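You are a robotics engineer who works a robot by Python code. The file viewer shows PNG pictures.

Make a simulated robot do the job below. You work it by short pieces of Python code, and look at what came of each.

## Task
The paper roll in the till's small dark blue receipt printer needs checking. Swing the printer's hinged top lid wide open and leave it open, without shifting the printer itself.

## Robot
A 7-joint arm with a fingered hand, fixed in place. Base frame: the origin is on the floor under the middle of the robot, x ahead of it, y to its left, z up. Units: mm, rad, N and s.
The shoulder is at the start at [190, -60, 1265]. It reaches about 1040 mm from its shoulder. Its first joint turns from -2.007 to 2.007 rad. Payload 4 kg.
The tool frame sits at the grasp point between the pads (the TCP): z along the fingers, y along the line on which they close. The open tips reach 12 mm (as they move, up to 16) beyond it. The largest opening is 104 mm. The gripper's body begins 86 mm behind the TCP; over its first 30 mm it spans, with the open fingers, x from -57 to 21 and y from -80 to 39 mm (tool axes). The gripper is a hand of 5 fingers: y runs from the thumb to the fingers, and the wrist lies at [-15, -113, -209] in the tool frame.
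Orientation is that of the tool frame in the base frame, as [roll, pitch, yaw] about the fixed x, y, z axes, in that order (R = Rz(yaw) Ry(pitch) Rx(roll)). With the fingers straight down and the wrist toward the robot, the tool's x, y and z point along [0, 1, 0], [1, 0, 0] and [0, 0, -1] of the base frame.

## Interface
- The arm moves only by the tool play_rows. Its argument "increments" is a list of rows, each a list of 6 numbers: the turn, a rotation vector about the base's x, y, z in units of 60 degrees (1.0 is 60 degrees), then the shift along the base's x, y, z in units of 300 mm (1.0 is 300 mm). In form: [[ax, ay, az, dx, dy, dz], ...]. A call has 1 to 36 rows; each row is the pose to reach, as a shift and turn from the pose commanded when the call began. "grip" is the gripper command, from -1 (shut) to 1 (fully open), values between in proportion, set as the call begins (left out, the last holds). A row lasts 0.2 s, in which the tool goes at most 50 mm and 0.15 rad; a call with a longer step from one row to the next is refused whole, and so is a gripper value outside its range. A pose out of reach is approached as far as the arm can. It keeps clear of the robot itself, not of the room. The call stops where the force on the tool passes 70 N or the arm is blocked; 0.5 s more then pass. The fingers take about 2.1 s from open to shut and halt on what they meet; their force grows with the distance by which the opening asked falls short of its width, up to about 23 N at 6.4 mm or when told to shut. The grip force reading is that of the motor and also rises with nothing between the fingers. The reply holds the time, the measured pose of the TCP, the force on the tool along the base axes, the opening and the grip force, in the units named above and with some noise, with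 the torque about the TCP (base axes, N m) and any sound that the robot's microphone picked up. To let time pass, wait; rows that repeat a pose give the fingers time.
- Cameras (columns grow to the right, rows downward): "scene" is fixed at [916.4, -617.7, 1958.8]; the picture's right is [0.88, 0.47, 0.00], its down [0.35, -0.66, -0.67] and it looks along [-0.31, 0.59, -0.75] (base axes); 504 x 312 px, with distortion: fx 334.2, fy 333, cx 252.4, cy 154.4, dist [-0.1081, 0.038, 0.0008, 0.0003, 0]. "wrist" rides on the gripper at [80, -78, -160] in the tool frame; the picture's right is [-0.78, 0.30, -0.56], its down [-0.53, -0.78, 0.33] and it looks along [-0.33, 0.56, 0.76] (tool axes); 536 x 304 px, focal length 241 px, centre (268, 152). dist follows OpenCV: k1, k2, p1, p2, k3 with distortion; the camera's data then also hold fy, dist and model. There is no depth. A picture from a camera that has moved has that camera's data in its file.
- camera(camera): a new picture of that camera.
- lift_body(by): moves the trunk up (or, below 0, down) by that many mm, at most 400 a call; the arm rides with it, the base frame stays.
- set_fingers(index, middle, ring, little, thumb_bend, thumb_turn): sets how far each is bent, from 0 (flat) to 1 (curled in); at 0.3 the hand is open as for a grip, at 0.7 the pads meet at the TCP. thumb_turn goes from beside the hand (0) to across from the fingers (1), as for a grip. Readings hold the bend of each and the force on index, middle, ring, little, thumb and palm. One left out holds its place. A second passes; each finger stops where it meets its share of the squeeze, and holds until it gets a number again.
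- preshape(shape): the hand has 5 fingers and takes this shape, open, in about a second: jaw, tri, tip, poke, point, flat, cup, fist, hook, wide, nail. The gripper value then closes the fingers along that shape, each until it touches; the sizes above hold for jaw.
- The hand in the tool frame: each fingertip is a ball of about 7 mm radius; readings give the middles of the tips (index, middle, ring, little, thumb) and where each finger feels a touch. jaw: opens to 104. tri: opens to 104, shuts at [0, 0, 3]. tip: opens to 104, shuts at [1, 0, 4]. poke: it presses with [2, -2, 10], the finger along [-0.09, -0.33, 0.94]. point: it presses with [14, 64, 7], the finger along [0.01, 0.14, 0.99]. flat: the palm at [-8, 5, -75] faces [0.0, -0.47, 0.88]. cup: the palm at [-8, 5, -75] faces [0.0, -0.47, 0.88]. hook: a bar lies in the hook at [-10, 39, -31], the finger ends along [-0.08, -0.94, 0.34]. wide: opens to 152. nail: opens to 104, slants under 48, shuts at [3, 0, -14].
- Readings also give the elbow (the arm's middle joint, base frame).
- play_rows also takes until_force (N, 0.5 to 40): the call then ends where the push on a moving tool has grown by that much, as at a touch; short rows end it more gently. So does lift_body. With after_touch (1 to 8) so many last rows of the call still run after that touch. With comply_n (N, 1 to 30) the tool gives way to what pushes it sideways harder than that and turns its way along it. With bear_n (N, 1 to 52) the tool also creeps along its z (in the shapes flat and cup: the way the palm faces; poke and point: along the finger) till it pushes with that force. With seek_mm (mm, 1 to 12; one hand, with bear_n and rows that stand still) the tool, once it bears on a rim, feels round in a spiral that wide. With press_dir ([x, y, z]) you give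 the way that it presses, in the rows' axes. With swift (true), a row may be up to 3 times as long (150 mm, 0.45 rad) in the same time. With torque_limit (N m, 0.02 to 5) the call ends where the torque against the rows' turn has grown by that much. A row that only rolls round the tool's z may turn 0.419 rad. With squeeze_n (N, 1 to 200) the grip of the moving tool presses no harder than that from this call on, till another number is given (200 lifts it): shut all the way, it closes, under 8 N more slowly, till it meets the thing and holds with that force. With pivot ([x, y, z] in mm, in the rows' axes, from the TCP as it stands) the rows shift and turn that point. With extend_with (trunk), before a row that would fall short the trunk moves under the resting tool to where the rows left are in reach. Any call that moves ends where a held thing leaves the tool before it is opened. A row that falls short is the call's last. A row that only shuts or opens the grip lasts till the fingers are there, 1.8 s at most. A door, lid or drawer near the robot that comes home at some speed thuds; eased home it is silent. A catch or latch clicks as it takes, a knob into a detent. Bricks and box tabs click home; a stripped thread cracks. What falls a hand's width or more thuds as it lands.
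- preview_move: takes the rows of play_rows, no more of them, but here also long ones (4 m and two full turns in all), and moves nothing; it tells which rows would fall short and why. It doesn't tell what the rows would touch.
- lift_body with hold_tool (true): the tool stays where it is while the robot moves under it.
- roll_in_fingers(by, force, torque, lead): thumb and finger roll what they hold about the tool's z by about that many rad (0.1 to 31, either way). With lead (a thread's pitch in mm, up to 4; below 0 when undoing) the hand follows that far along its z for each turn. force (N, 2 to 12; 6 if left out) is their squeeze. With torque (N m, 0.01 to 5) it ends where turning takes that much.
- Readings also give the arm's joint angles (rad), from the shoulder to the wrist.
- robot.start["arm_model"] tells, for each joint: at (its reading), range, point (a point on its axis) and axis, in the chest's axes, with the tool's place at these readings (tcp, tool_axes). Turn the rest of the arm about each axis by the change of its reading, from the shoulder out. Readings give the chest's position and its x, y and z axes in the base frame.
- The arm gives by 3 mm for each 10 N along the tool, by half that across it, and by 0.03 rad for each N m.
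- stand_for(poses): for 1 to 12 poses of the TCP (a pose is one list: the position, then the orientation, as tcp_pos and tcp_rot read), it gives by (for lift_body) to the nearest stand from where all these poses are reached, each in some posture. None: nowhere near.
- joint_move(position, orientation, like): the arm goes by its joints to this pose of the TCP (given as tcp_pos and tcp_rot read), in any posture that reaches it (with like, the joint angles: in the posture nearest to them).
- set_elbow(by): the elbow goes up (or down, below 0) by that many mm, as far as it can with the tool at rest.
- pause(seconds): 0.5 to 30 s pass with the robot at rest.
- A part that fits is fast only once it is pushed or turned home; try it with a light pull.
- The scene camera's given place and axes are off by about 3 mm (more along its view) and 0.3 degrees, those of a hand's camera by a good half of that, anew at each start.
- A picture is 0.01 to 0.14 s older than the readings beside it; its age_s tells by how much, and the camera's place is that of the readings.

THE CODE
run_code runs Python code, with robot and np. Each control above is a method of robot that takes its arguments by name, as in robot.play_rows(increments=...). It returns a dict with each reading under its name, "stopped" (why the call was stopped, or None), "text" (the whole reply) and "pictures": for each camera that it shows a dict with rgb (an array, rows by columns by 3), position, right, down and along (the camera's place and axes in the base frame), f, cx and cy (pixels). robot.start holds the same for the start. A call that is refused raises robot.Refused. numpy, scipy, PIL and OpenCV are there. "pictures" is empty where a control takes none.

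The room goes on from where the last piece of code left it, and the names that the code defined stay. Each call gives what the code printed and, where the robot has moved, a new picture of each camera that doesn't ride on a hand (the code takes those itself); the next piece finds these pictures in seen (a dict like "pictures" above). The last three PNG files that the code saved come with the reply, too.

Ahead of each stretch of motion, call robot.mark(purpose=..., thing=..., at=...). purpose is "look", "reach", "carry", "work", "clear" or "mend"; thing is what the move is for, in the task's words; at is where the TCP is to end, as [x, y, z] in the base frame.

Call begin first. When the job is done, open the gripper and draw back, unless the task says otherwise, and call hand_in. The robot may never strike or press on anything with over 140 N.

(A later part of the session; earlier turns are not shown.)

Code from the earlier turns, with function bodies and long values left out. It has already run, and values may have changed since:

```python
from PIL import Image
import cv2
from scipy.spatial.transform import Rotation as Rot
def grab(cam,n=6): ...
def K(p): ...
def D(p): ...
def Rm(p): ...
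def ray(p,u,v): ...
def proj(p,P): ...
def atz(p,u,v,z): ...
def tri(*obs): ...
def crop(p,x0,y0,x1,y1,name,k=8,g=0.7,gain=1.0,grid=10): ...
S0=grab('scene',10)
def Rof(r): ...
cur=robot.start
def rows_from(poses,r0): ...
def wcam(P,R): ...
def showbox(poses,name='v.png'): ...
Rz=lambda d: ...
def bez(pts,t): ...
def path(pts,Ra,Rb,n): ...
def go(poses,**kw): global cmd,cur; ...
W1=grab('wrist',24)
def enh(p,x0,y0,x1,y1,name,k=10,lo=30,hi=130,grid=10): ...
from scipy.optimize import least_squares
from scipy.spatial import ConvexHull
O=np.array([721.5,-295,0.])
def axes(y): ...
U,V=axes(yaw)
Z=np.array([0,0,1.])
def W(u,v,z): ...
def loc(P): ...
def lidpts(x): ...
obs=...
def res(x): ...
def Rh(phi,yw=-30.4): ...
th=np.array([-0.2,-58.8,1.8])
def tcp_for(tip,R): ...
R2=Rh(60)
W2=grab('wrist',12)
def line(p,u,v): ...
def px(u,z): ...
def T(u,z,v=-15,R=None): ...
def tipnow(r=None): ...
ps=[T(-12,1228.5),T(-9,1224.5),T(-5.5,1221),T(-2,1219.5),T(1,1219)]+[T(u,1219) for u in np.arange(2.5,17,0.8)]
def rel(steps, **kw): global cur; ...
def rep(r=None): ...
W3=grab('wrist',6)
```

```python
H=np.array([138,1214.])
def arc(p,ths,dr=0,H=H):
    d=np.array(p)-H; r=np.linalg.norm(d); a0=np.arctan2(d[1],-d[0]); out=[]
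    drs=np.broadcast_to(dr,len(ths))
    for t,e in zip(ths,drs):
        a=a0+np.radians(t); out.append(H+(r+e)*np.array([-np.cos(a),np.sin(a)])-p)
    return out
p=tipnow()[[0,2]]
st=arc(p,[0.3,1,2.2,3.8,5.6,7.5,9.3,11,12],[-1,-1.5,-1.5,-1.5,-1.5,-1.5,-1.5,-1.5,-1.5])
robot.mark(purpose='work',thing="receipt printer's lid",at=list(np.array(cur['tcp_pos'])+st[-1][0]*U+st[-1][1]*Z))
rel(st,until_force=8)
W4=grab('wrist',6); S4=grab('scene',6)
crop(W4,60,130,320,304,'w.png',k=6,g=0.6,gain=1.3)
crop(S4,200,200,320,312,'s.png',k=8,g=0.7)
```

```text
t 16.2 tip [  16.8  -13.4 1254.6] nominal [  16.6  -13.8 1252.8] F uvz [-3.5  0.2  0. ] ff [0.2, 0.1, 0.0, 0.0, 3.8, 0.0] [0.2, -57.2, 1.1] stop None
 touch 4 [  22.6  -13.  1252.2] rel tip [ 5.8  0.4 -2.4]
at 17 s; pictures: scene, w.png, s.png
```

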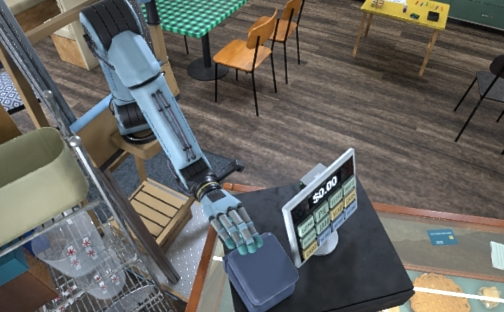

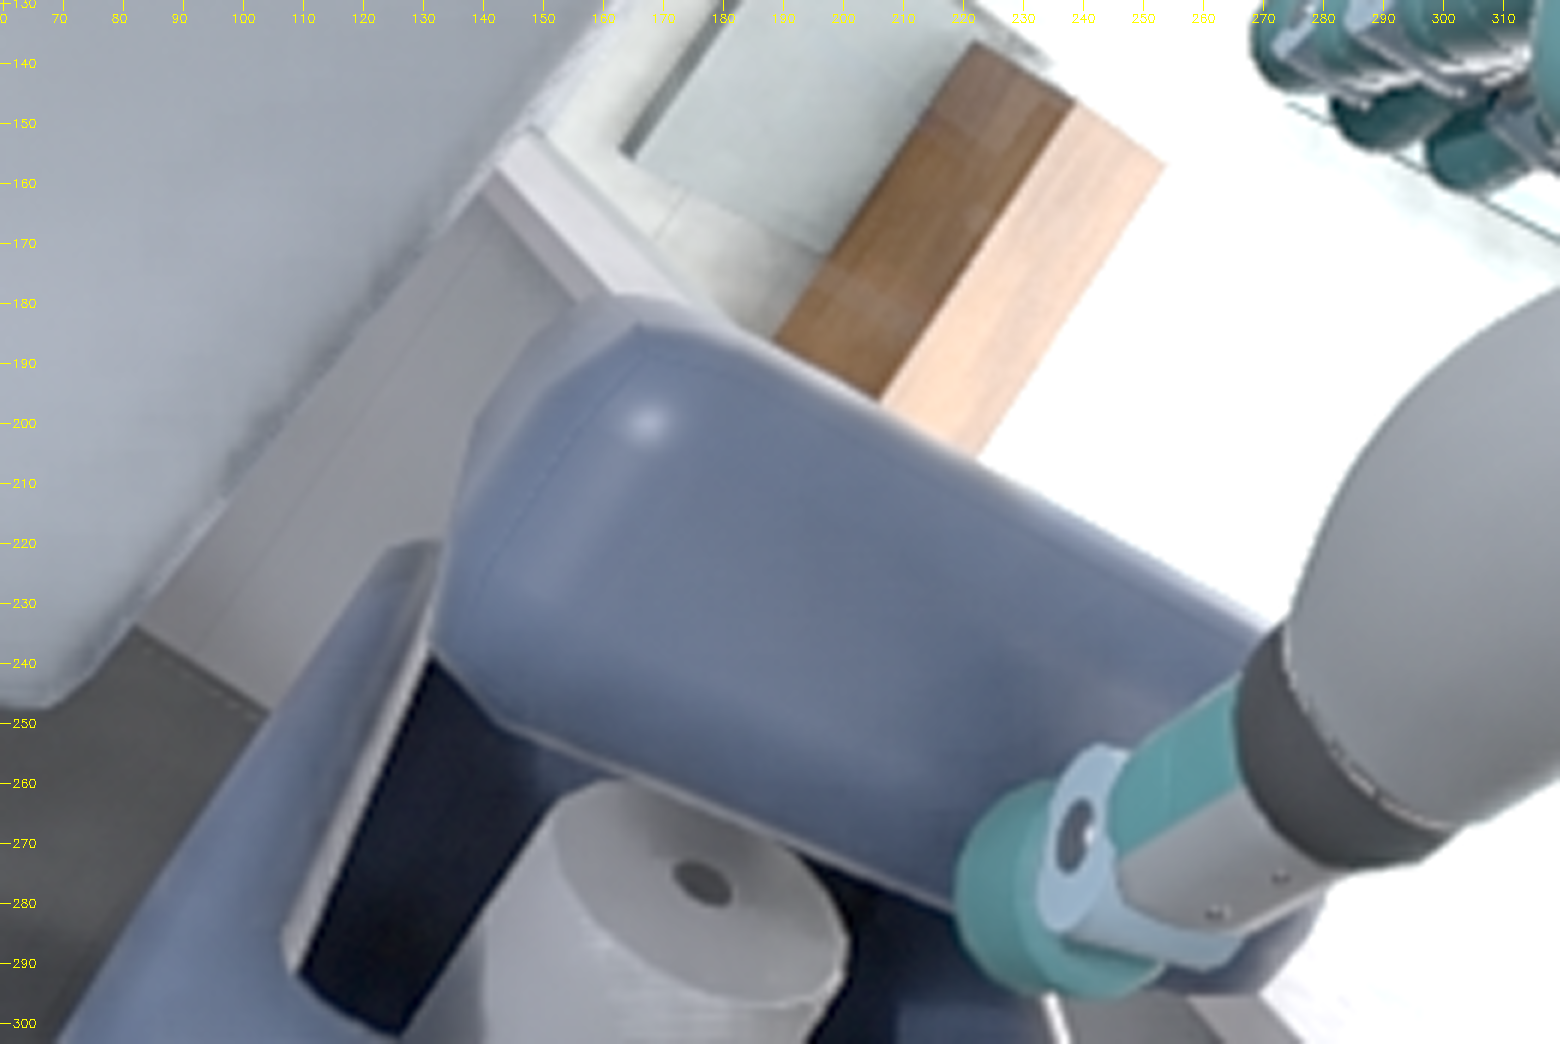

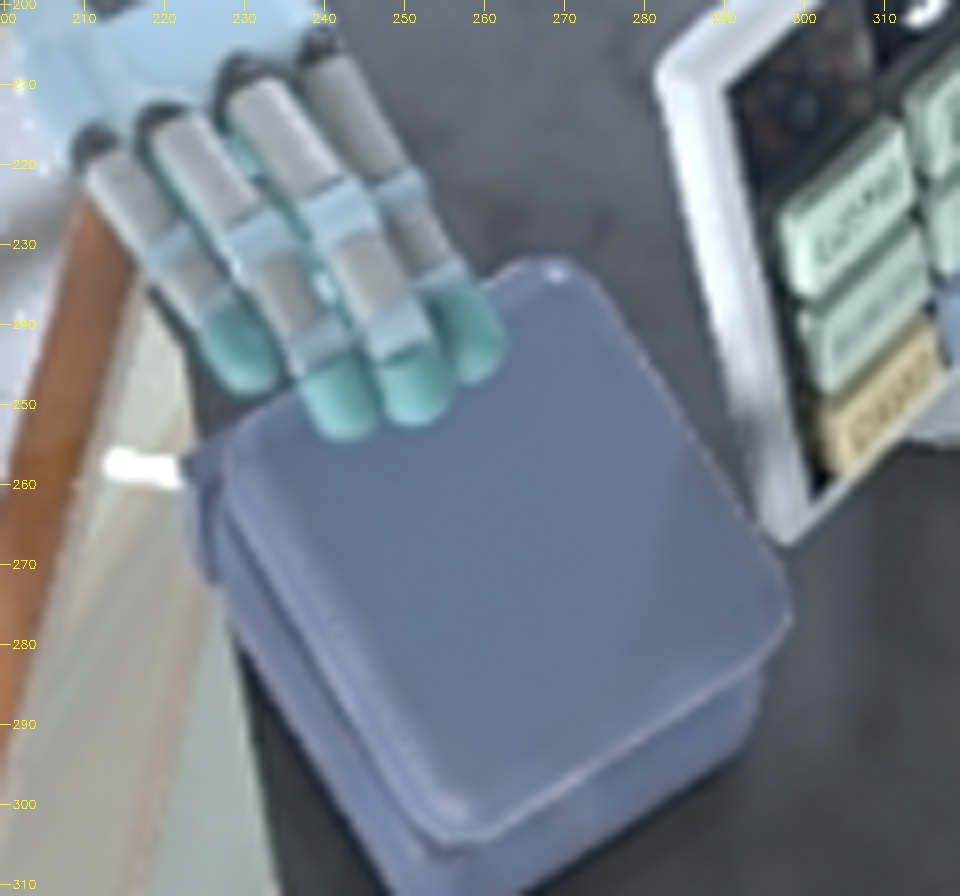

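```python
def gray(p): return p['rgb'].mean(2).astype(np.float32)
def shift(Sa,Sb,box):
    x0,y0,x1,y1=box; k=8
    a=cv2.resize(gray(Sa)[y0:y1,x0:x1],None,fx=k,fy=k,interpolation=cv2.INTER_CUBIC)
    b=cv2.resize(gray(Sb)[y0-3:y1+3,x0-3:x1+3],None,fx=k,fy=k,interpolation=cv2.INTER_CUBIC)
    m=cv2.matchTemplate(b,a,cv2.TM_CCOEFF_NORMED); _,mx,_,l=cv2.minMaxLoc(m); return (l[0]/k-3,l[1]/k-3,round(mx,2))
boxes=[(219,258,226,275),(227,280,236,295),(283,288,296,301)]
print('body shift px',[shift(S0,S4,b) for b in boxes])
H=np.array([138,1213.])
def swing(dth,n,bear=3,uf=4,kphi=0.4):
    global cur
    R=Rof(cur); tip=np.array(cur['fingertips'][4]); p=tipnow()[[0,2]]
    x=np.arange(1,n+1)/n; ths=dth*(0.6*x+0.4*(3*x*x-2*x**3))
    rows=[]
    for t,s in zip(ths,arc(p,ths,H=H)):
        dR=Rot.from_rotvec(V*np.radians(kphi*t))
        d=s[0]*U+s[1]*Z+R.apply(tip)-(dR*R).apply(tip)
        rows.append(list(np.r_[dR.as_rotvec()/(np.pi/3),d/300]))
    a=np.arctan2(p[1]-H[1],H[0]-p[0])+np.radians(dth/2)
    robot.mark(purpose='work',thing="receipt printer's lid",at=list(np.array(cur['tcp_pos'])+d))
    cur=robot.play_rows(increments=rows,bear_n=bear,press_dir=list(np.cos(a)*U-np.sin(a)*Z),until_force=uf)
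    rep(); p=tipnow()[[0,2]]; a=np.arctan2(p[1]-H[1],H[0]-p[0]); F=np.array(cur['contact_force'])
    print('angle',np.degrees(a).round(1),'r',np.linalg.norm(p-H).round(1),'Frad',(F@(-np.cos(a)*U+np.sin(a)*Z)).round(1),'Ftan',(F@(np.sin(a)*U+np.cos(a)*Z)).round(1))
if max(abs(v) for b in boxes[:2] for v in shift(S0,S4,b)[:2])<1.2:
    swing(30,11)
    W5=grab('wrist',6); S5=grab('scene',6)
    crop(W5,40,100,340,304,'w.png',k=5,g=0.6,gain=1.3)
    crop(S5,200,200,330,312,'s.png',k=8,g=0.7)
    print('body shift px',[shift(S0,S5,b) for b in boxes])
```

```text
body shift px [(-0.125, 0.0, 0.99), (0.0, 0.0, 1.0), (-0.375, 1.0, 0.94)]
t 20.2 tip [  52.5  -13.  1309.9] nominal [  51.4  -13.3 1308.3] F uvz [-1.5  0.3  0.8] ff [0.0, 0.1, 0.0, 0.1, 1.2, 0.0] [0.1, -56.9, 1.5] stop None
 touch 4 [  57.7  -12.5 1306.6] rel tip [ 5.2  0.5 -3.3]
angle 48.6 r 129.2 Frad 1.6 Ftan -0.6
body shift px [(0.0, 0.0, 0.99), (0.0, 0.125, 1.0), (0.125, 1.125, 0.95)]
at 21 s; pictures: scene, w.png, s.png
```

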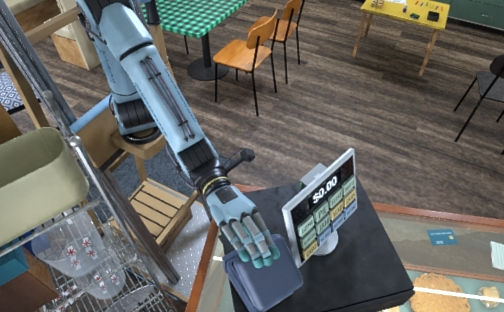

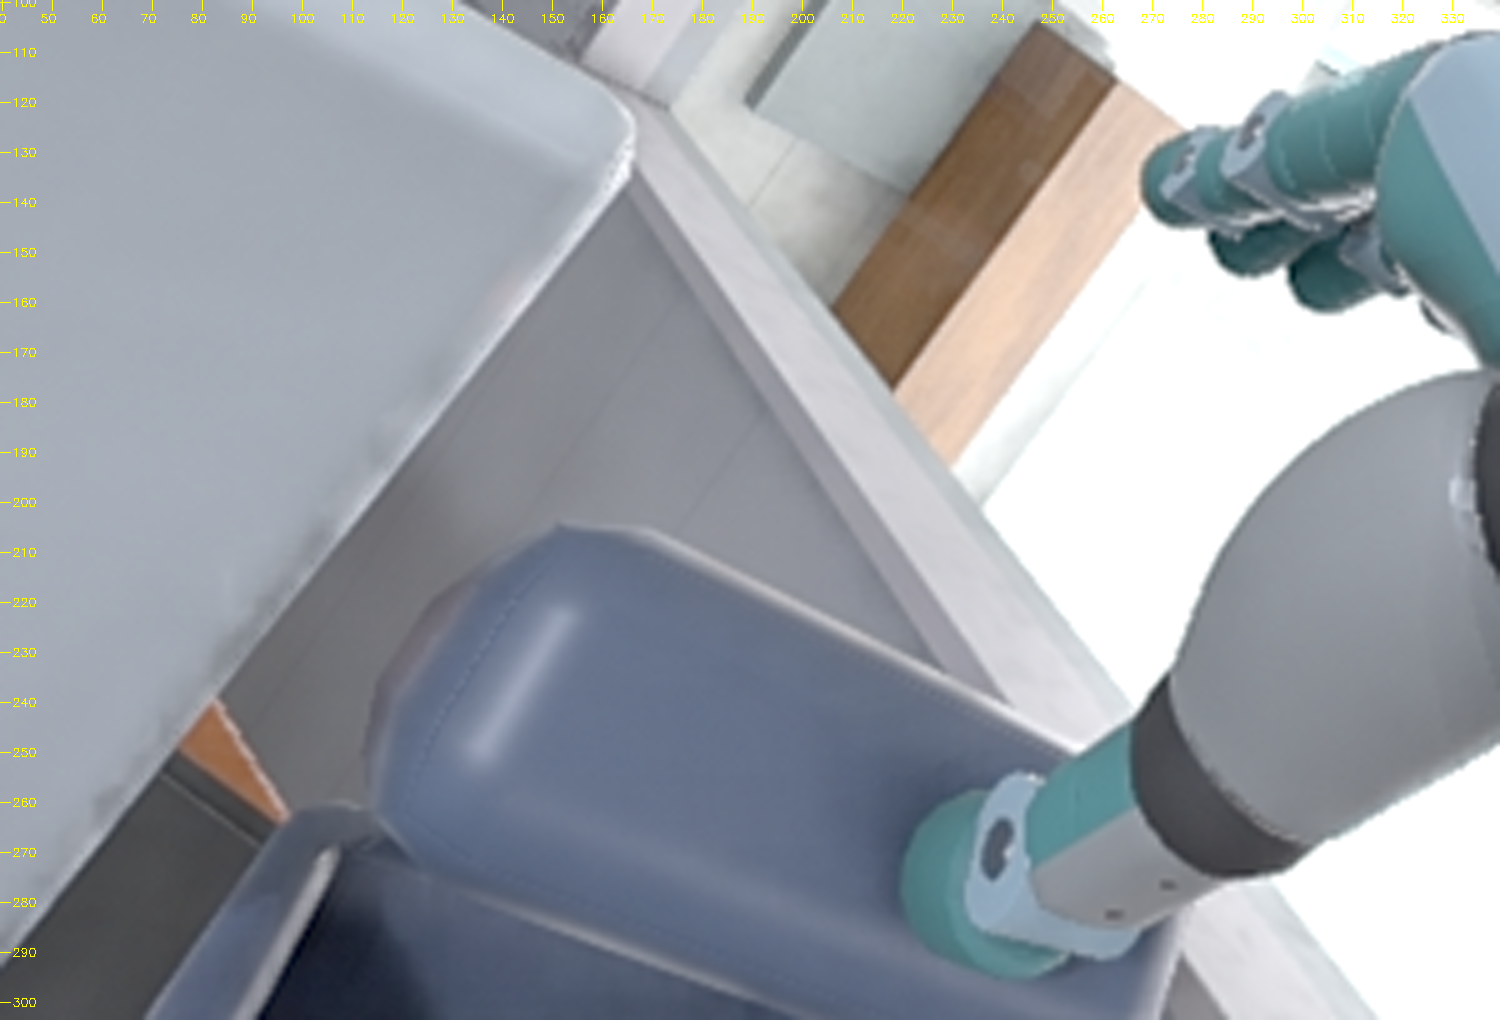

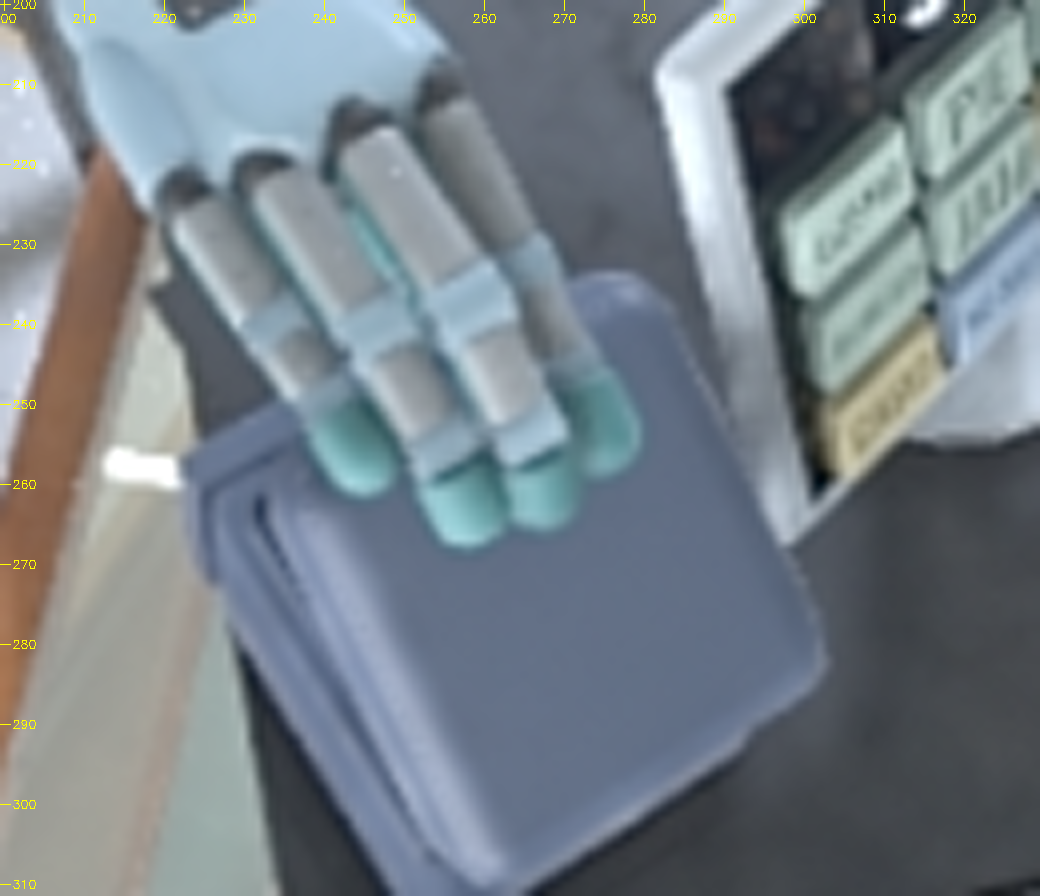

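```python
def atv(p,u,v,vv):
    d=ray(p,u,v); return loc(p['position']+d*(vv-(p['position']-O)@V)/(d@V))
print(loc(tri((W2,162.2,181),(W3,168.2,181),(W1,147,126))[0]))
for vv in (40,44,48):
    print(vv,[atv(p,u,v,vv)[[0,2]] for p,u,v in ((W2,162.2,181),(W3,168.2,181),(W4,166.3,183.5),(W5,151.3,204.5))])
# full rounded box fit with hinge
def lid3(x,ang):
    u0,u1,v0,v1,z0,z1,r,hu,hz=x; pts=[]
    for (cu,cv,a0) in ((u1-r,v1-r,0),(u0+r,v1-r,90),(u0+r,v0+r,180),(u1-r,v0+r,270)):
        for a in np.radians(np.linspace(a0,a0+90,5)):
            for e in np.radians(np.linspace(0,90,5)):
                pts.append((cu+r*np.cos(e)*np.cos(a),cv+r*np.cos(e)*np.sin(a),z1-r+r*np.sin(e)))
                pts.append((cu+r*np.cos(e)*np.cos(a),cv+r*np.cos(e)*np.sin(a),z0+r-r*np.sin(e)))
    P=np.array(pts); c,s=np.cos(np.radians(ang)),np.sin(np.radians(ang)); du=P[:,0]-hu; dz=P[:,2]-hz
    return O+np.outer(hu+c*du+s*dz,U)+np.outer(P[:,1],V)+np.outer(hz-s*du+c*dz,Z)
sets=[(W1,0,obs[0][1]),(S0,0,[(240,246),(250,240),(260,234),(265.5,232.3),(272,236.5),(280,247),(290,261),(296,270)]),
 (W2,0,[(180,254.5),(160,245),(134,222),(142,195),(153,173),(168,163),(215,184),(240,199),(255,218)]),
 (W4,1,[(163,178.5),(200,193.5),(250,222),(138.5,200),(132,235),(143,250),(180,265.5),(210,278),(280,277)]),
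 (W5,2,[(151.3,204.5),(168,205.5),(200,221.5),(240,241.5),(126,220),(113,245),(115,262),(275,290)]),
 (S4,1,[(268,231.5),(280,246),(290,260),(298.3,275),(290,284),(275,294),(258,304.3),(226,260),(240,286)]),
 (S5,2,[(277,233.3),(284,239),(297,267),(302.8,281),(295,290),(275,304),(235,266),(247,291)])]
def res2(x):
    out=[]
    for p,k,pts in sets:
        h=ConvexHull(proj(p,lid3(x[:9],[0,x[9],x[10]][k]))); out+=list((np.array(pts)@h.equations[:,:2].T+h.equations[:,2]).max(1))
    return np.array(out)
f=least_squares(res2,[16,143,-60,60,1212,1260,16,138,1213,12,38],loss='soft_l1')
print(f.x,f.fun)
LX=f.x[:9]
def inlid(p,ang):
    c,s=np.cos(np.radians(ang)),np.sin(np.radians(ang)); du,dz=p[0]-LX[7],p[1]-LX[8]
    return np.array([LX[7]+c*du-s*dz,LX[8]+s*du+c*dz])
print(inlid((16.8,1254.6),f.x[9]),inlid((52.5,1309.9),f.x[10]))
```

```text
[  31.7   52.5 1254.7]
40 [array([ 269. , 1202.7]), array([ 218., 1215.]), array([ 226.9, 1235.9]), array([ 277.9, 1201.8])]
44 [array([ 204.2, 1217. ]), array([ 168.3, 1225.7]), array([ 176.6, 1247.4]), array([ 226.1, 1231. ])]
48 [array([ 139.3, 1231.3]), array([ 118.5, 1236.4]), array([ 126.4, 1259. ]), array([ 174.4, 1260.2])]
[  15.7  145.1  -60.2   60.6 1212.1 1260.4   18.5  141.6 1211.5   12.3
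   37.3] [ 0.7  0.9  0.7  0.6  1.2  0.2  0.5  0.5  0.2  0.6 -0.3 -0.2 -0.  -0.1
  0.3  0.6  0.4 -0.4  0.2 -0.4 -0.   0.4  0.8  0.2 -1.4 -1.1 -1.3 -1.3
  0.6 -0.1 -1.3 -0.6  1.1 -0.5  0.2 -0.3 -1.5  0.7  0.  -1.   0.8 -0.4
 -0.  -0.2 -0.1 -1.3  1.1  0.3 -0.2 -0.1  1.2 -0.2  0.5 -0.2 -0.6 -2.9
 -1.9 -1.4 -1.6 -1.2  0.3  3.1  3.  -0.2 -1.7 -1.7 -0.9 -0.6  0.4  0.8
  0.6]
[  10.5 1226.9] [  11.1 1235.9]
at 21 s; pictures: none, as the robot has not moved
```

```python
H=np.array([141.5,1211.5])
def swing2(ths,drs,uf=6,kphi=0.4):
    global cur
    R=Rof(cur); tip=np.array(cur['fingertips'][4]); p=tipnow()[[0,2]]; rows=[]
    for t,s in zip(ths,arc(p,ths,dr=drs,H=H)):
        dR=Rot.from_rotvec(V*np.radians(kphi*t))
        d=s[0]*U+s[1]*Z+R.apply(tip)-(dR*R).apply(tip)
        rows.append(list(np.r_[dR.as_rotvec()/(np.pi/3),d/300]))
    robot.mark(purpose='work',thing="receipt printer's lid",at=list(np.array(cur['tcp_pos'])+d))
    cur=robot.play_rows(increments=rows,until_force=uf)
    rep(); p=tipnow()[[0,2]]; a=np.arctan2(p[1]-H[1],H[0]-p[0]); F=np.array(cur['contact_force'])
    print('angle',np.degrees(a).round(1),'r',np.linalg.norm(p-H).round(1),'Frad',(F@(-np.cos(a)*U+np.sin(a)*Z)).round(1),'Ftan',(F@(np.sin(a)*U+np.cos(a)*Z)).round(1))
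ths=np.array([0,0.5,2,4,6.3,8.6,11,13.3,15.6,18,20,22,23.5,24.5])
swing2(ths,np.r_[-1.5,-2,np.linspace(-2,-2.5,12)],uf=7)
W6=grab('wrist',6); S6=grab('scene',6)
crop(W6,0,100,340,304,'w.png',k=4,g=0.6,gain=1.3)
crop(S6,200,180,340,312,'s.png',k=7,g=0.7)
print('body shift px',[shift(S0,S6,b) for b in boxes[:2]])
```

```text
t 24.1 tip [  89.8  -10.9 1336.8] nominal [  88.1  -12.  1336.2] F uvz [-0.2  0.3  1. ] ff [0.0, 0.1, 0.1, 0.0, 1.3, 0.0] [0.9, -57.1, 2.4] stop stopped in row 13: the force on the tool changed by as much as was asked; the commanded pose now lies on the row's line, as far along as the tool got
 touch 4 [  89.7   -7.2 1328. ] rel tip [-0.1  3.6 -8.8]
angle 67.6 r 135.5 Frad 1.0 Ftan 0.2
body shift px [(0.0, 0.0, 0.99), (0.0, 0.125, 1.0)]
at 24 s; pictures: scene, w.png, s.png
```

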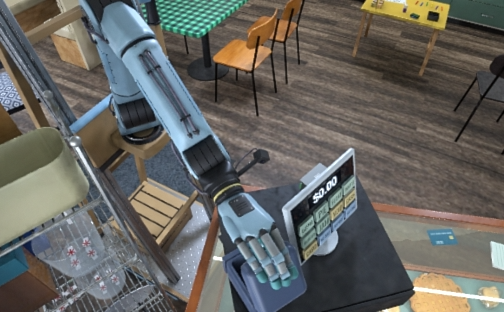

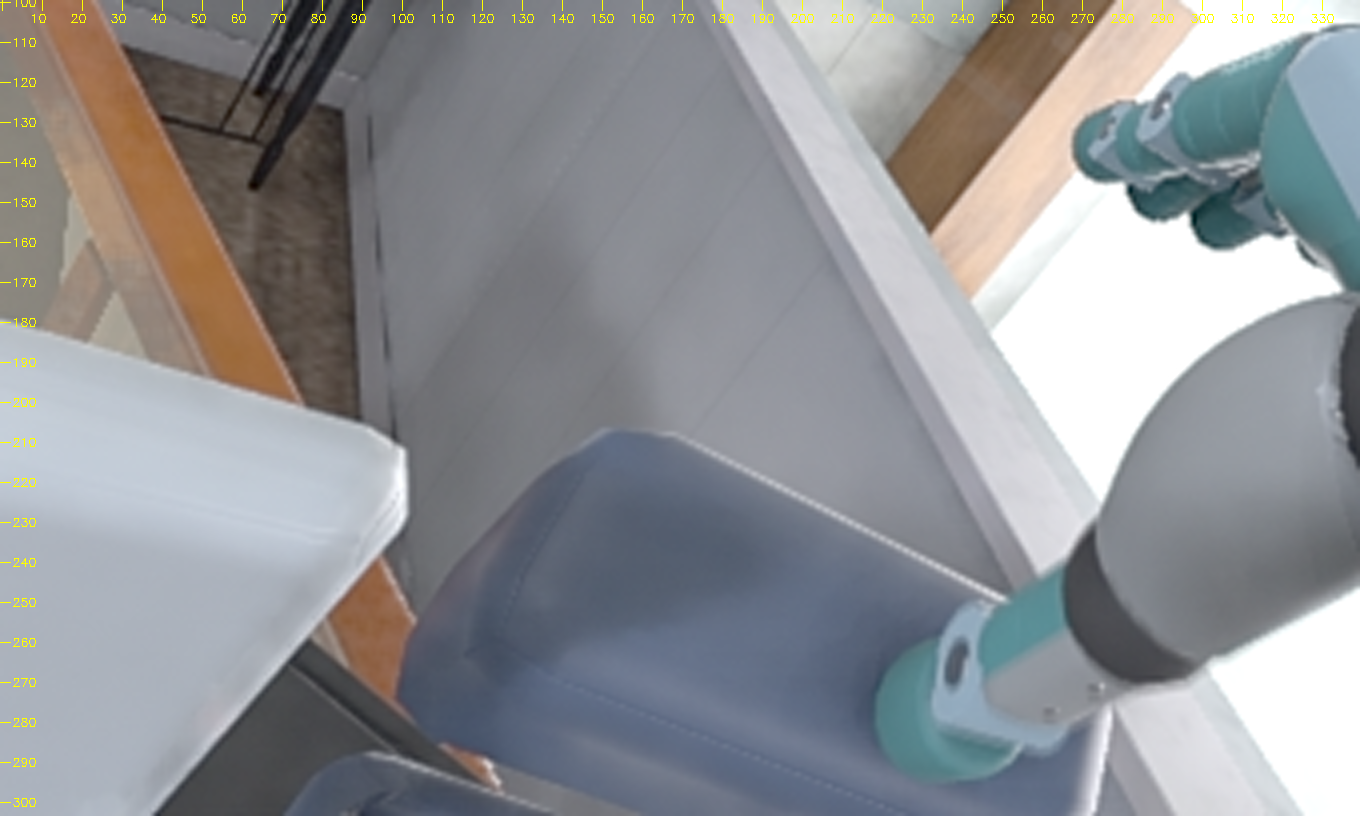

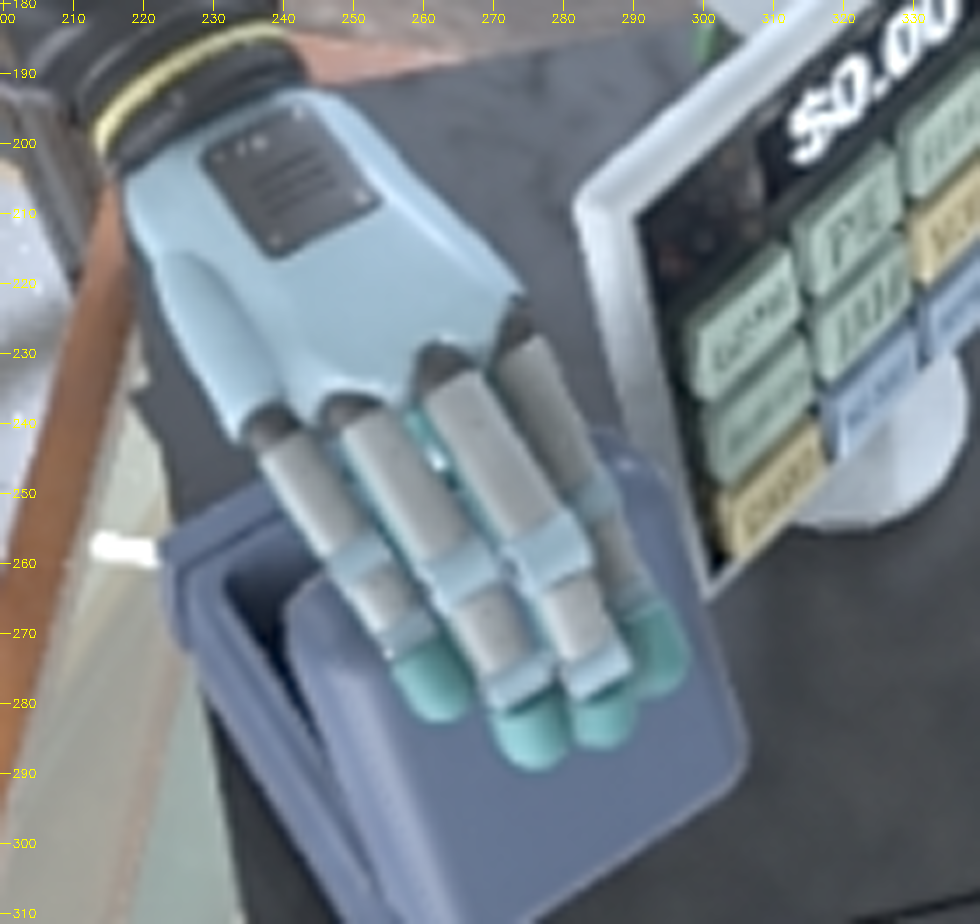

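```python
def fitang(sets,a0):
    def r(x):
        out=[]
        for p,pts in sets:
            h=ConvexHull(proj(p,lid3(LX,x[0]))); out+=list((np.array(pts)@h.equations[:,:2].T+h.equations[:,2]).max(1))
        return np.array(out)
    f=least_squares(r,[a0],loss='soft_l1'); print('lid angle',f.x,f.fun); return f.x[0]
a6=fitang([(W6,[(151,206.5),(168,208),(200,224.5),(240,245)])],55)
fitang([(S6,[(240,267),(244,262),(287,242),(295,249),(306.5,285),(295,297),(280,306),(250,296)])],55)
print('thumb in lid',inlid((89.8,1336.8),a6))
print('screen top corner',loc(tri((W2,225,47),(W5,166.5,128),(W6,101,220))[0]), 'bottom',loc(tri((W2,93,213),(W1,143,94),(S0,297,267))[0]))
print('screen shift',shift(S0,S6,(300,180,355,235)))
print(cur['text'])
r=robot.pause(seconds=0.5) if False else None
```

```text
lid angle [58.4] [ 2.   0.3 -0.4 -0.7]
lid angle [55.1] [ 0.6 -1.1 -2.2 -0.8  0.2  0.2 -0.4  1.1]
thumb in lid [   7.7 1233. ]
screen top corner [  47.5   73.2 1372.8] bottom [ 106.4   86.3 1179.4]
screen shift (0.0, 0.0, 0.99)
time: 24.1
tcp_pos: [829.8, -371.9, 1375.0]
tcp_rot: [2.452, 0.006, 1.041]
contact_force: [0.0, 0.3, 1.0]
torque: [0.04, 0.07, 0.01]
grip_width: 95.3
grip_force: 0.1
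shape: jaw
bend: [0.3, 0.3, 0.3, 0.3, 0.38, 0.97]
finger forces: [0.0, 0.1, 0.1, 0.0, 1.3, 0.0]
fingertips: [[5.6, 58.0, 3.0], [-10.9, 58.4, 4.0], [-27.2, 58.5, 0.5], [-43.1, 57.3, -19.1], [0.9, -57.1, 2.4]]
touch: [-, -, -, -, [4.6, -62.8, 9.1]]
joint angles: [0.649, 0.307, 0.243, 1.913, 0.302, -0.431, -0.328]
elbow: [325.4, -153.7, 1657.0]
joints allow a turn about the tool's z of: [5.76, -0.698]
trunk travel left (down, up): [-800.0, 110.0]
chest position: [191.4, -1.8, 1264.2]
chest axes: [[1.0, 0.0, -0.0014], [0.0, 1.0, 0.0015], [0.0014, -0.0015, 1.0]]
stopped in row 13: the force on the tool changed by as much as was asked; the commanded pose now lies on the row's line, as far along as the tool got
at 24 s; pictures: none, as the robot has not moved
```

```python
ths=np.array([0.3,1.5,3.3,5.5,7.8,10.1,12.4,14.7,17,19.3,21.5,23.3,24.5,25])
swing2(ths,np.r_[-0.8,np.linspace(-1.1,-1.0,13)],uf=5,kphi=0.85)
W7=grab('wrist',6); S7=grab('scene',6)
crop(W7,0,100,340,304,'w.png',k=4,g=0.6,gain=1.3)
crop(S7,200,180,340,312,'s.png',k=7,g=0.7)
print('body shift px',[shift(S0,S7,b) for b in boxes[:2]])
```

```text
t 26.8 tip [ 119.4  -13.  1348. ] nominal [ 116.1  -13.2 1345.9] F uvz [-0.7 -0.9  1.7] ff [0.1, 0.1, 0.0, 0.1, 1.9, 0.1] [0.0, -54.9, 1.5] stop stopped in row 9: the force on the tool changed by as much as was asked; the commanded pose now lies on the row's line, as far along as the tool got
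 touch 4 [ 117.9   -9.4 1338.2] rel tip [-1.4  3.6 -9.9]
angle 80.8 r 138.3 Frad 1.8 Ftan -0.4
body shift px [(0.0, 0.0, 0.99), (0.0, 0.125, 1.0)]
at 27 s; pictures: scene, w.png, s.png
```

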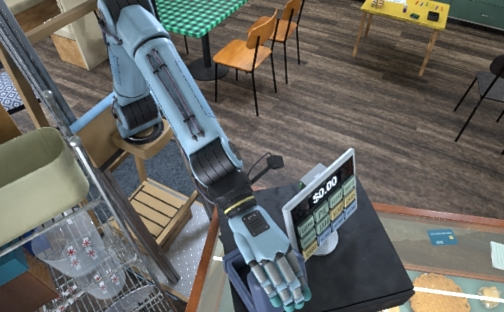

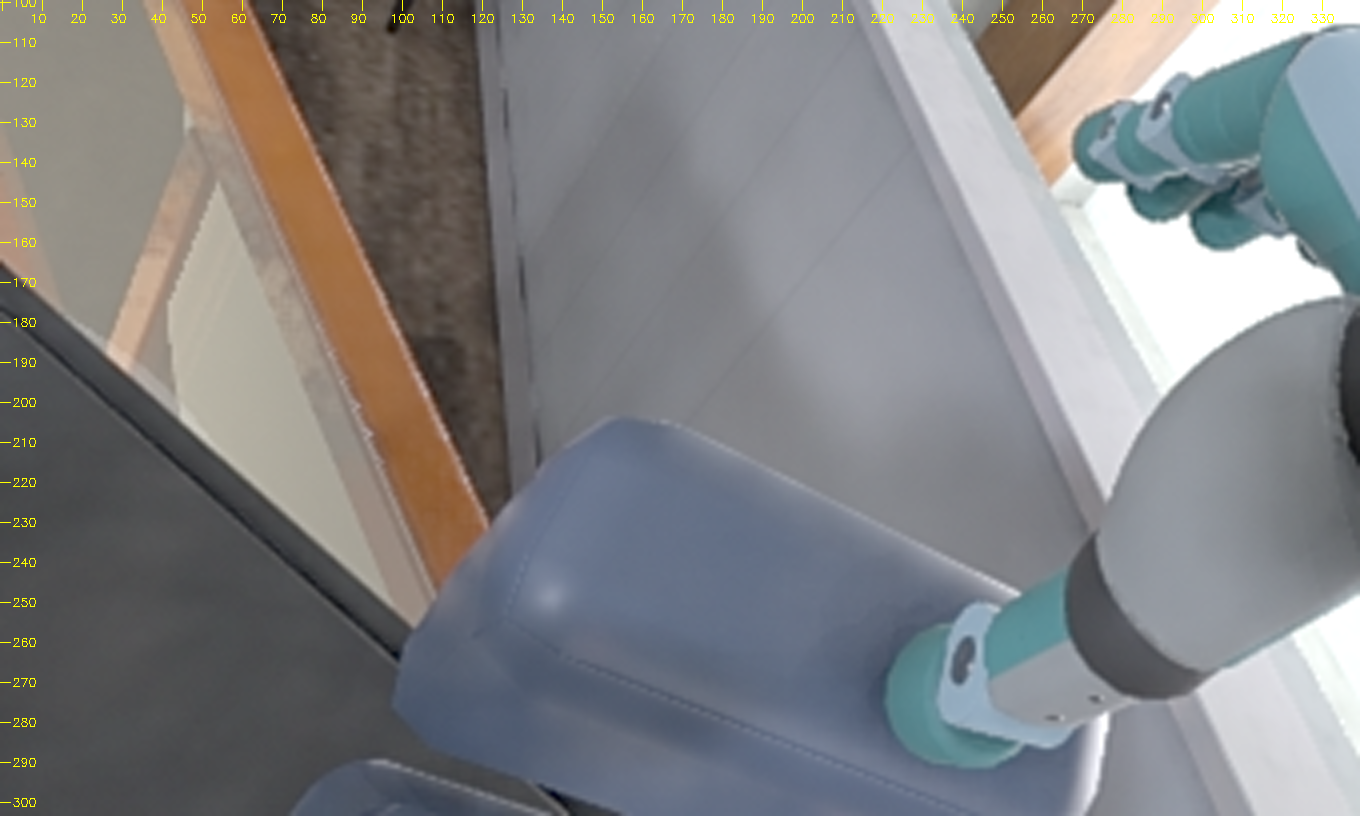

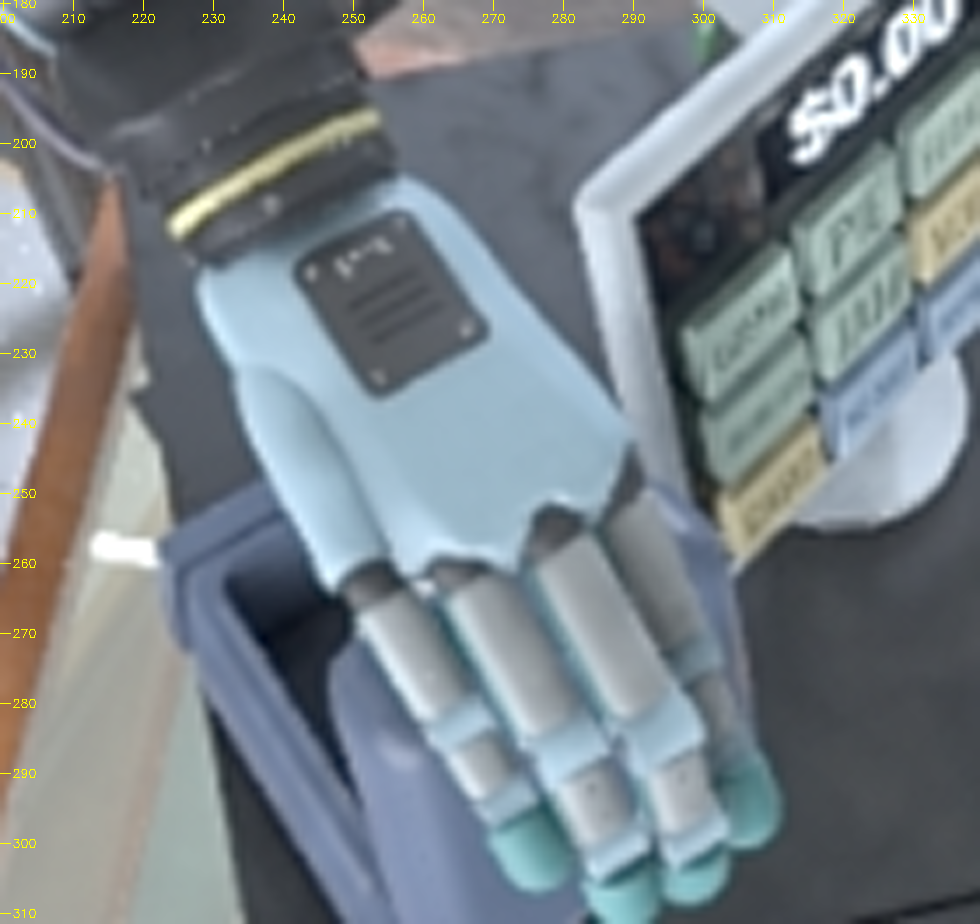

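```python
sets+= [(W6,3,[(151,206.5),(168,208),(200,224.5),(240,245),(128,226),(104,255),(99,270)]),(S6,3,[(240,267),(244,262),(287,242),(295,249),(306.5,285),(295,297),(280,306),(250,296)]),
        (W7,4,[(153,203.5),(168,205.5),(200,221),(240,241),(134,216.5),(112,245),(98,273)]),(S7,4,[(246.5,278),(251,270),(294,248),(305,264),(253,298)])]
def res3(x):
    out=[]
    for p,k,pts in sets:
        h=ConvexHull(proj(p,lid3(x[:9],np.r_[0,x[9:]][k]))); out+=list((np.array(pts)@h.equations[:,:2].T+h.equations[:,2]).max(1))
    return np.array(out)
f=least_squares(res3,list(LX)+[12,37,57,70],loss='soft_l1'); print(f.x,f.fun[-30:]); LX=f.x[:9]
for p,a in zip([(9.2,1224.4),(16.8,1254.6),(52.5,1309.9),(89.8,1336.8),(119.4,1348)],np.r_[0,f.x[9:]]): print(a.round(1),inlid(p,a))
def overlay(p,ang,name,box,k):
    im=crop(p,*box,name,k=k,g=0.6,gain=1.2); q=proj(p,lid3(LX,ang)); h=ConvexHull(q)
    pts=((q[h.vertices]-box[:2]+.5)*k).astype(np.int32); cv2.polylines(im,[pts],True,(255,255,0),1); Image.fromarray(im).save(name)
overlay(W7,f.x[-1],'w.png',(40,170,320,304),5); overlay(S7,f.x[-1],'s.png',(210,220,330,312),8)
print(cur['text'])
```

```text
[  16.2  144.9  -60.3   60.5 1212.1 1260.    17.9  143.5 1212.4   12.3
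   36.8   57.4   71.3] [ 0.8  0.7  0.6  2.1  0.4 -0.2 -0.5  0.5  0.8  0.3  1.6  0.1 -2.2 -1.9
 -0.3 -0.2 -0.9  1.3  0.9 -0.3 -0.   0.1 -0.  -0.8 -1.1  1.7  0.6 -0.5
 -0.7  0.4]
0.0 [   9.2 1224.4]
12.3 [  10.7 1226.7]
36.8 [  12.2 1235.9]
57.4 [   9.8 1234.1]
71.3 [   7.3 1233. ]
time: 26.8
tcp_pos: [858.8, -390.6, 1375.7]
tcp_rot: [2.641, -0.006, 1.044]
contact_force: [-1.0, -0.4, 1.7]
torque: [0.07, 0.07, -0.01]
grip_width: 94.4
grip_force: 0.1
shape: jaw
bend: [0.3, 0.3, 0.3, 0.3, 0.38, 0.98]
finger forces: [0.1, 0.1, 0.0, 0.1, 1.9, 0.1]
fingertips: [[5.6, 58.0, 3.0], [-10.9, 58.4, 4.0], [-27.2, 58.5, 0.5], [-43.1, 57.3, -19.1], [0.0, -54.9, 1.5]]
touch: [-, -, -, -, [3.5, -60.9, 9.5]]
joint angles: [0.422, 0.37, -0.049, 1.689, 0.593, -0.079, -0.546]
elbow: [361.9, -141.1, 1649.9]
joints allow a turn about the tool's z of: [0.0, -2.443]
trunk travel left (down, up): [-800.0, 110.0]
chest position: [191.4, -1.8, 1264.2]
chest axes: [[1.0, 0.0001, -0.0014], [-0.0001, 1.0, 0.0015], [0.0014, -0.0015, 1.0]]
stopped in row 9: the force on the tool changed by as much as was asked; the commanded pose now lies on the row's line, as far along as the tool got
at 27 s; pictures: w.png, s.png
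```

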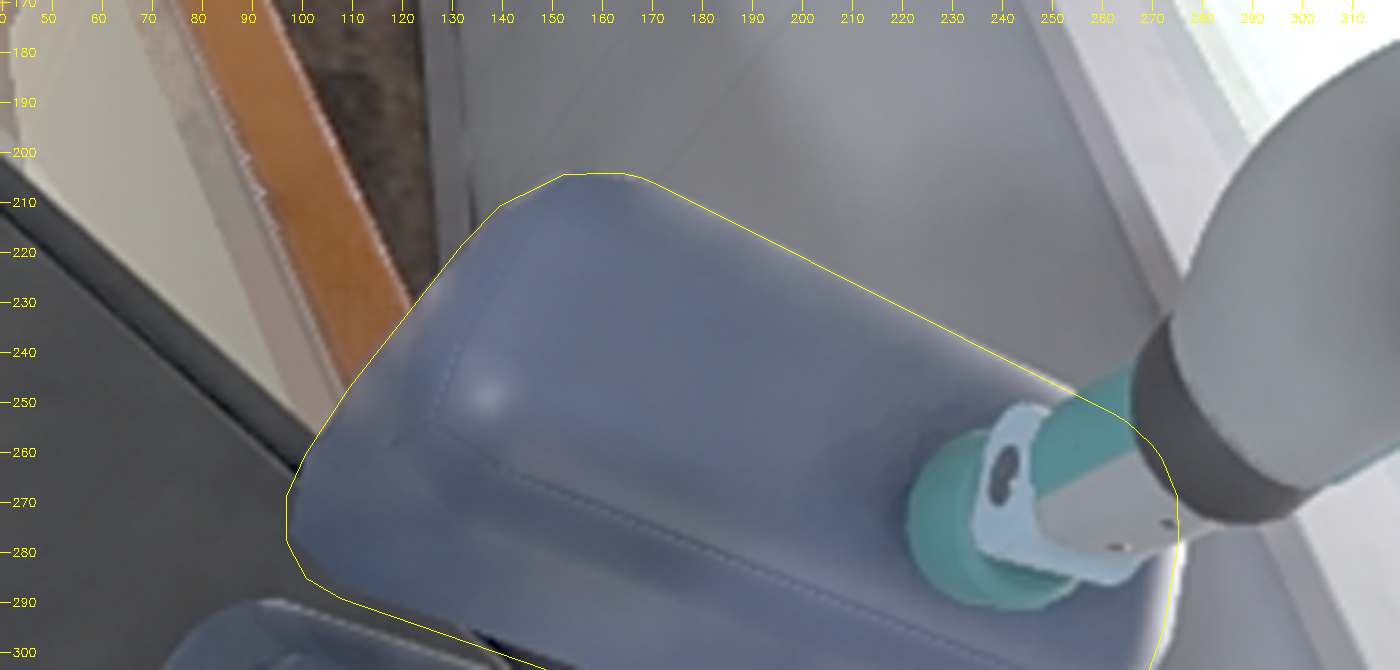

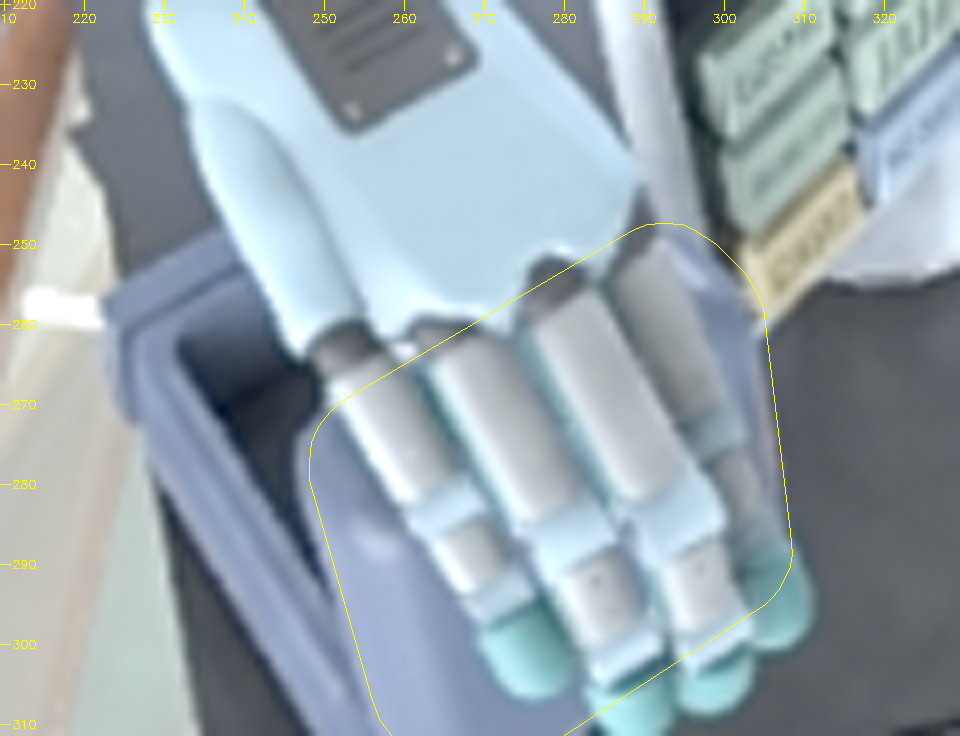

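```python
H=np.array([139,1213.])
def swing3(dth,n,grow,bear,uf,kphi):
    global cur
    R=Rof(cur); tip=np.array(cur['fingertips'][4]); p=tipnow()[[0,2]]
    x=np.arange(1,n+1)/n; ths=dth*(0.6*x+0.4*(3*x*x-2*x**3)); rows=[]
    for t,s in zip(ths,arc(p,ths,dr=grow*ths,H=H)):
        dR=Rot.from_rotvec(V*np.radians(kphi*t))
        d=s[0]*U+s[1]*Z+R.apply(tip)-(dR*R).apply(tip)
        rows.append(list(np.r_[dR.as_rotvec()/(np.pi/3),d/300]))
    a=np.arctan2(p[1]-H[1],H[0]-p[0])+np.radians(dth/2)
    robot.mark(purpose='work',thing="receipt printer's lid",at=list(np.array(cur['tcp_pos'])+d))
    cur=robot.play_rows(increments=rows,bear_n=bear,press_dir=list(np.cos(a)*U-np.sin(a)*Z),until_force=uf)
    rep(); p=tipnow()[[0,2]]; a=np.arctan2(p[1]-H[1],H[0]-p[0]); F=np.array(cur['contact_force'])
    print('angle',np.degrees(a).round(1),'r',np.linalg.norm(p-H).round(1),'Frad',(F@(-np.cos(a)*U+np.sin(a)*Z)).round(1),'Ftan',(F@(np.sin(a)*U+np.cos(a)*Z)).round(1))
swing3(24,13,0.04,3,5,0.6)
W8=grab('wrist',6); S8=grab('scene',6)
crop(W8,0,100,340,304,'w.png',k=4,g=0.6,gain=1.3)
crop(S8,200,180,350,312,'s.png',k=7,g=0.7)
print('body shift px',[shift(S0,S8,b) for b in boxes[:2]])
```

```text
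t 30.9 tip [ 173.9  -11.1 1348.9] nominal [ 171.1  -12.5 1347. ] F uvz [-0.5  0.8  2.3] ff [0.0, 0.0, 0.1, 0.0, 1.8, 0.0] [1.1, -55.6, 0.7] stop None
 touch 4 [ 169.2   -8.1 1338.9] rel tip [ -4.7   3.1 -10. ]
angle 104.4 r 140.3 Frad 2.1 Ftan -1.0
body shift px [(-0.125, 0.0, 0.99), (0.0, 0.125, 1.0)]
at 32 s; pictures: scene, w.png, s.png
```

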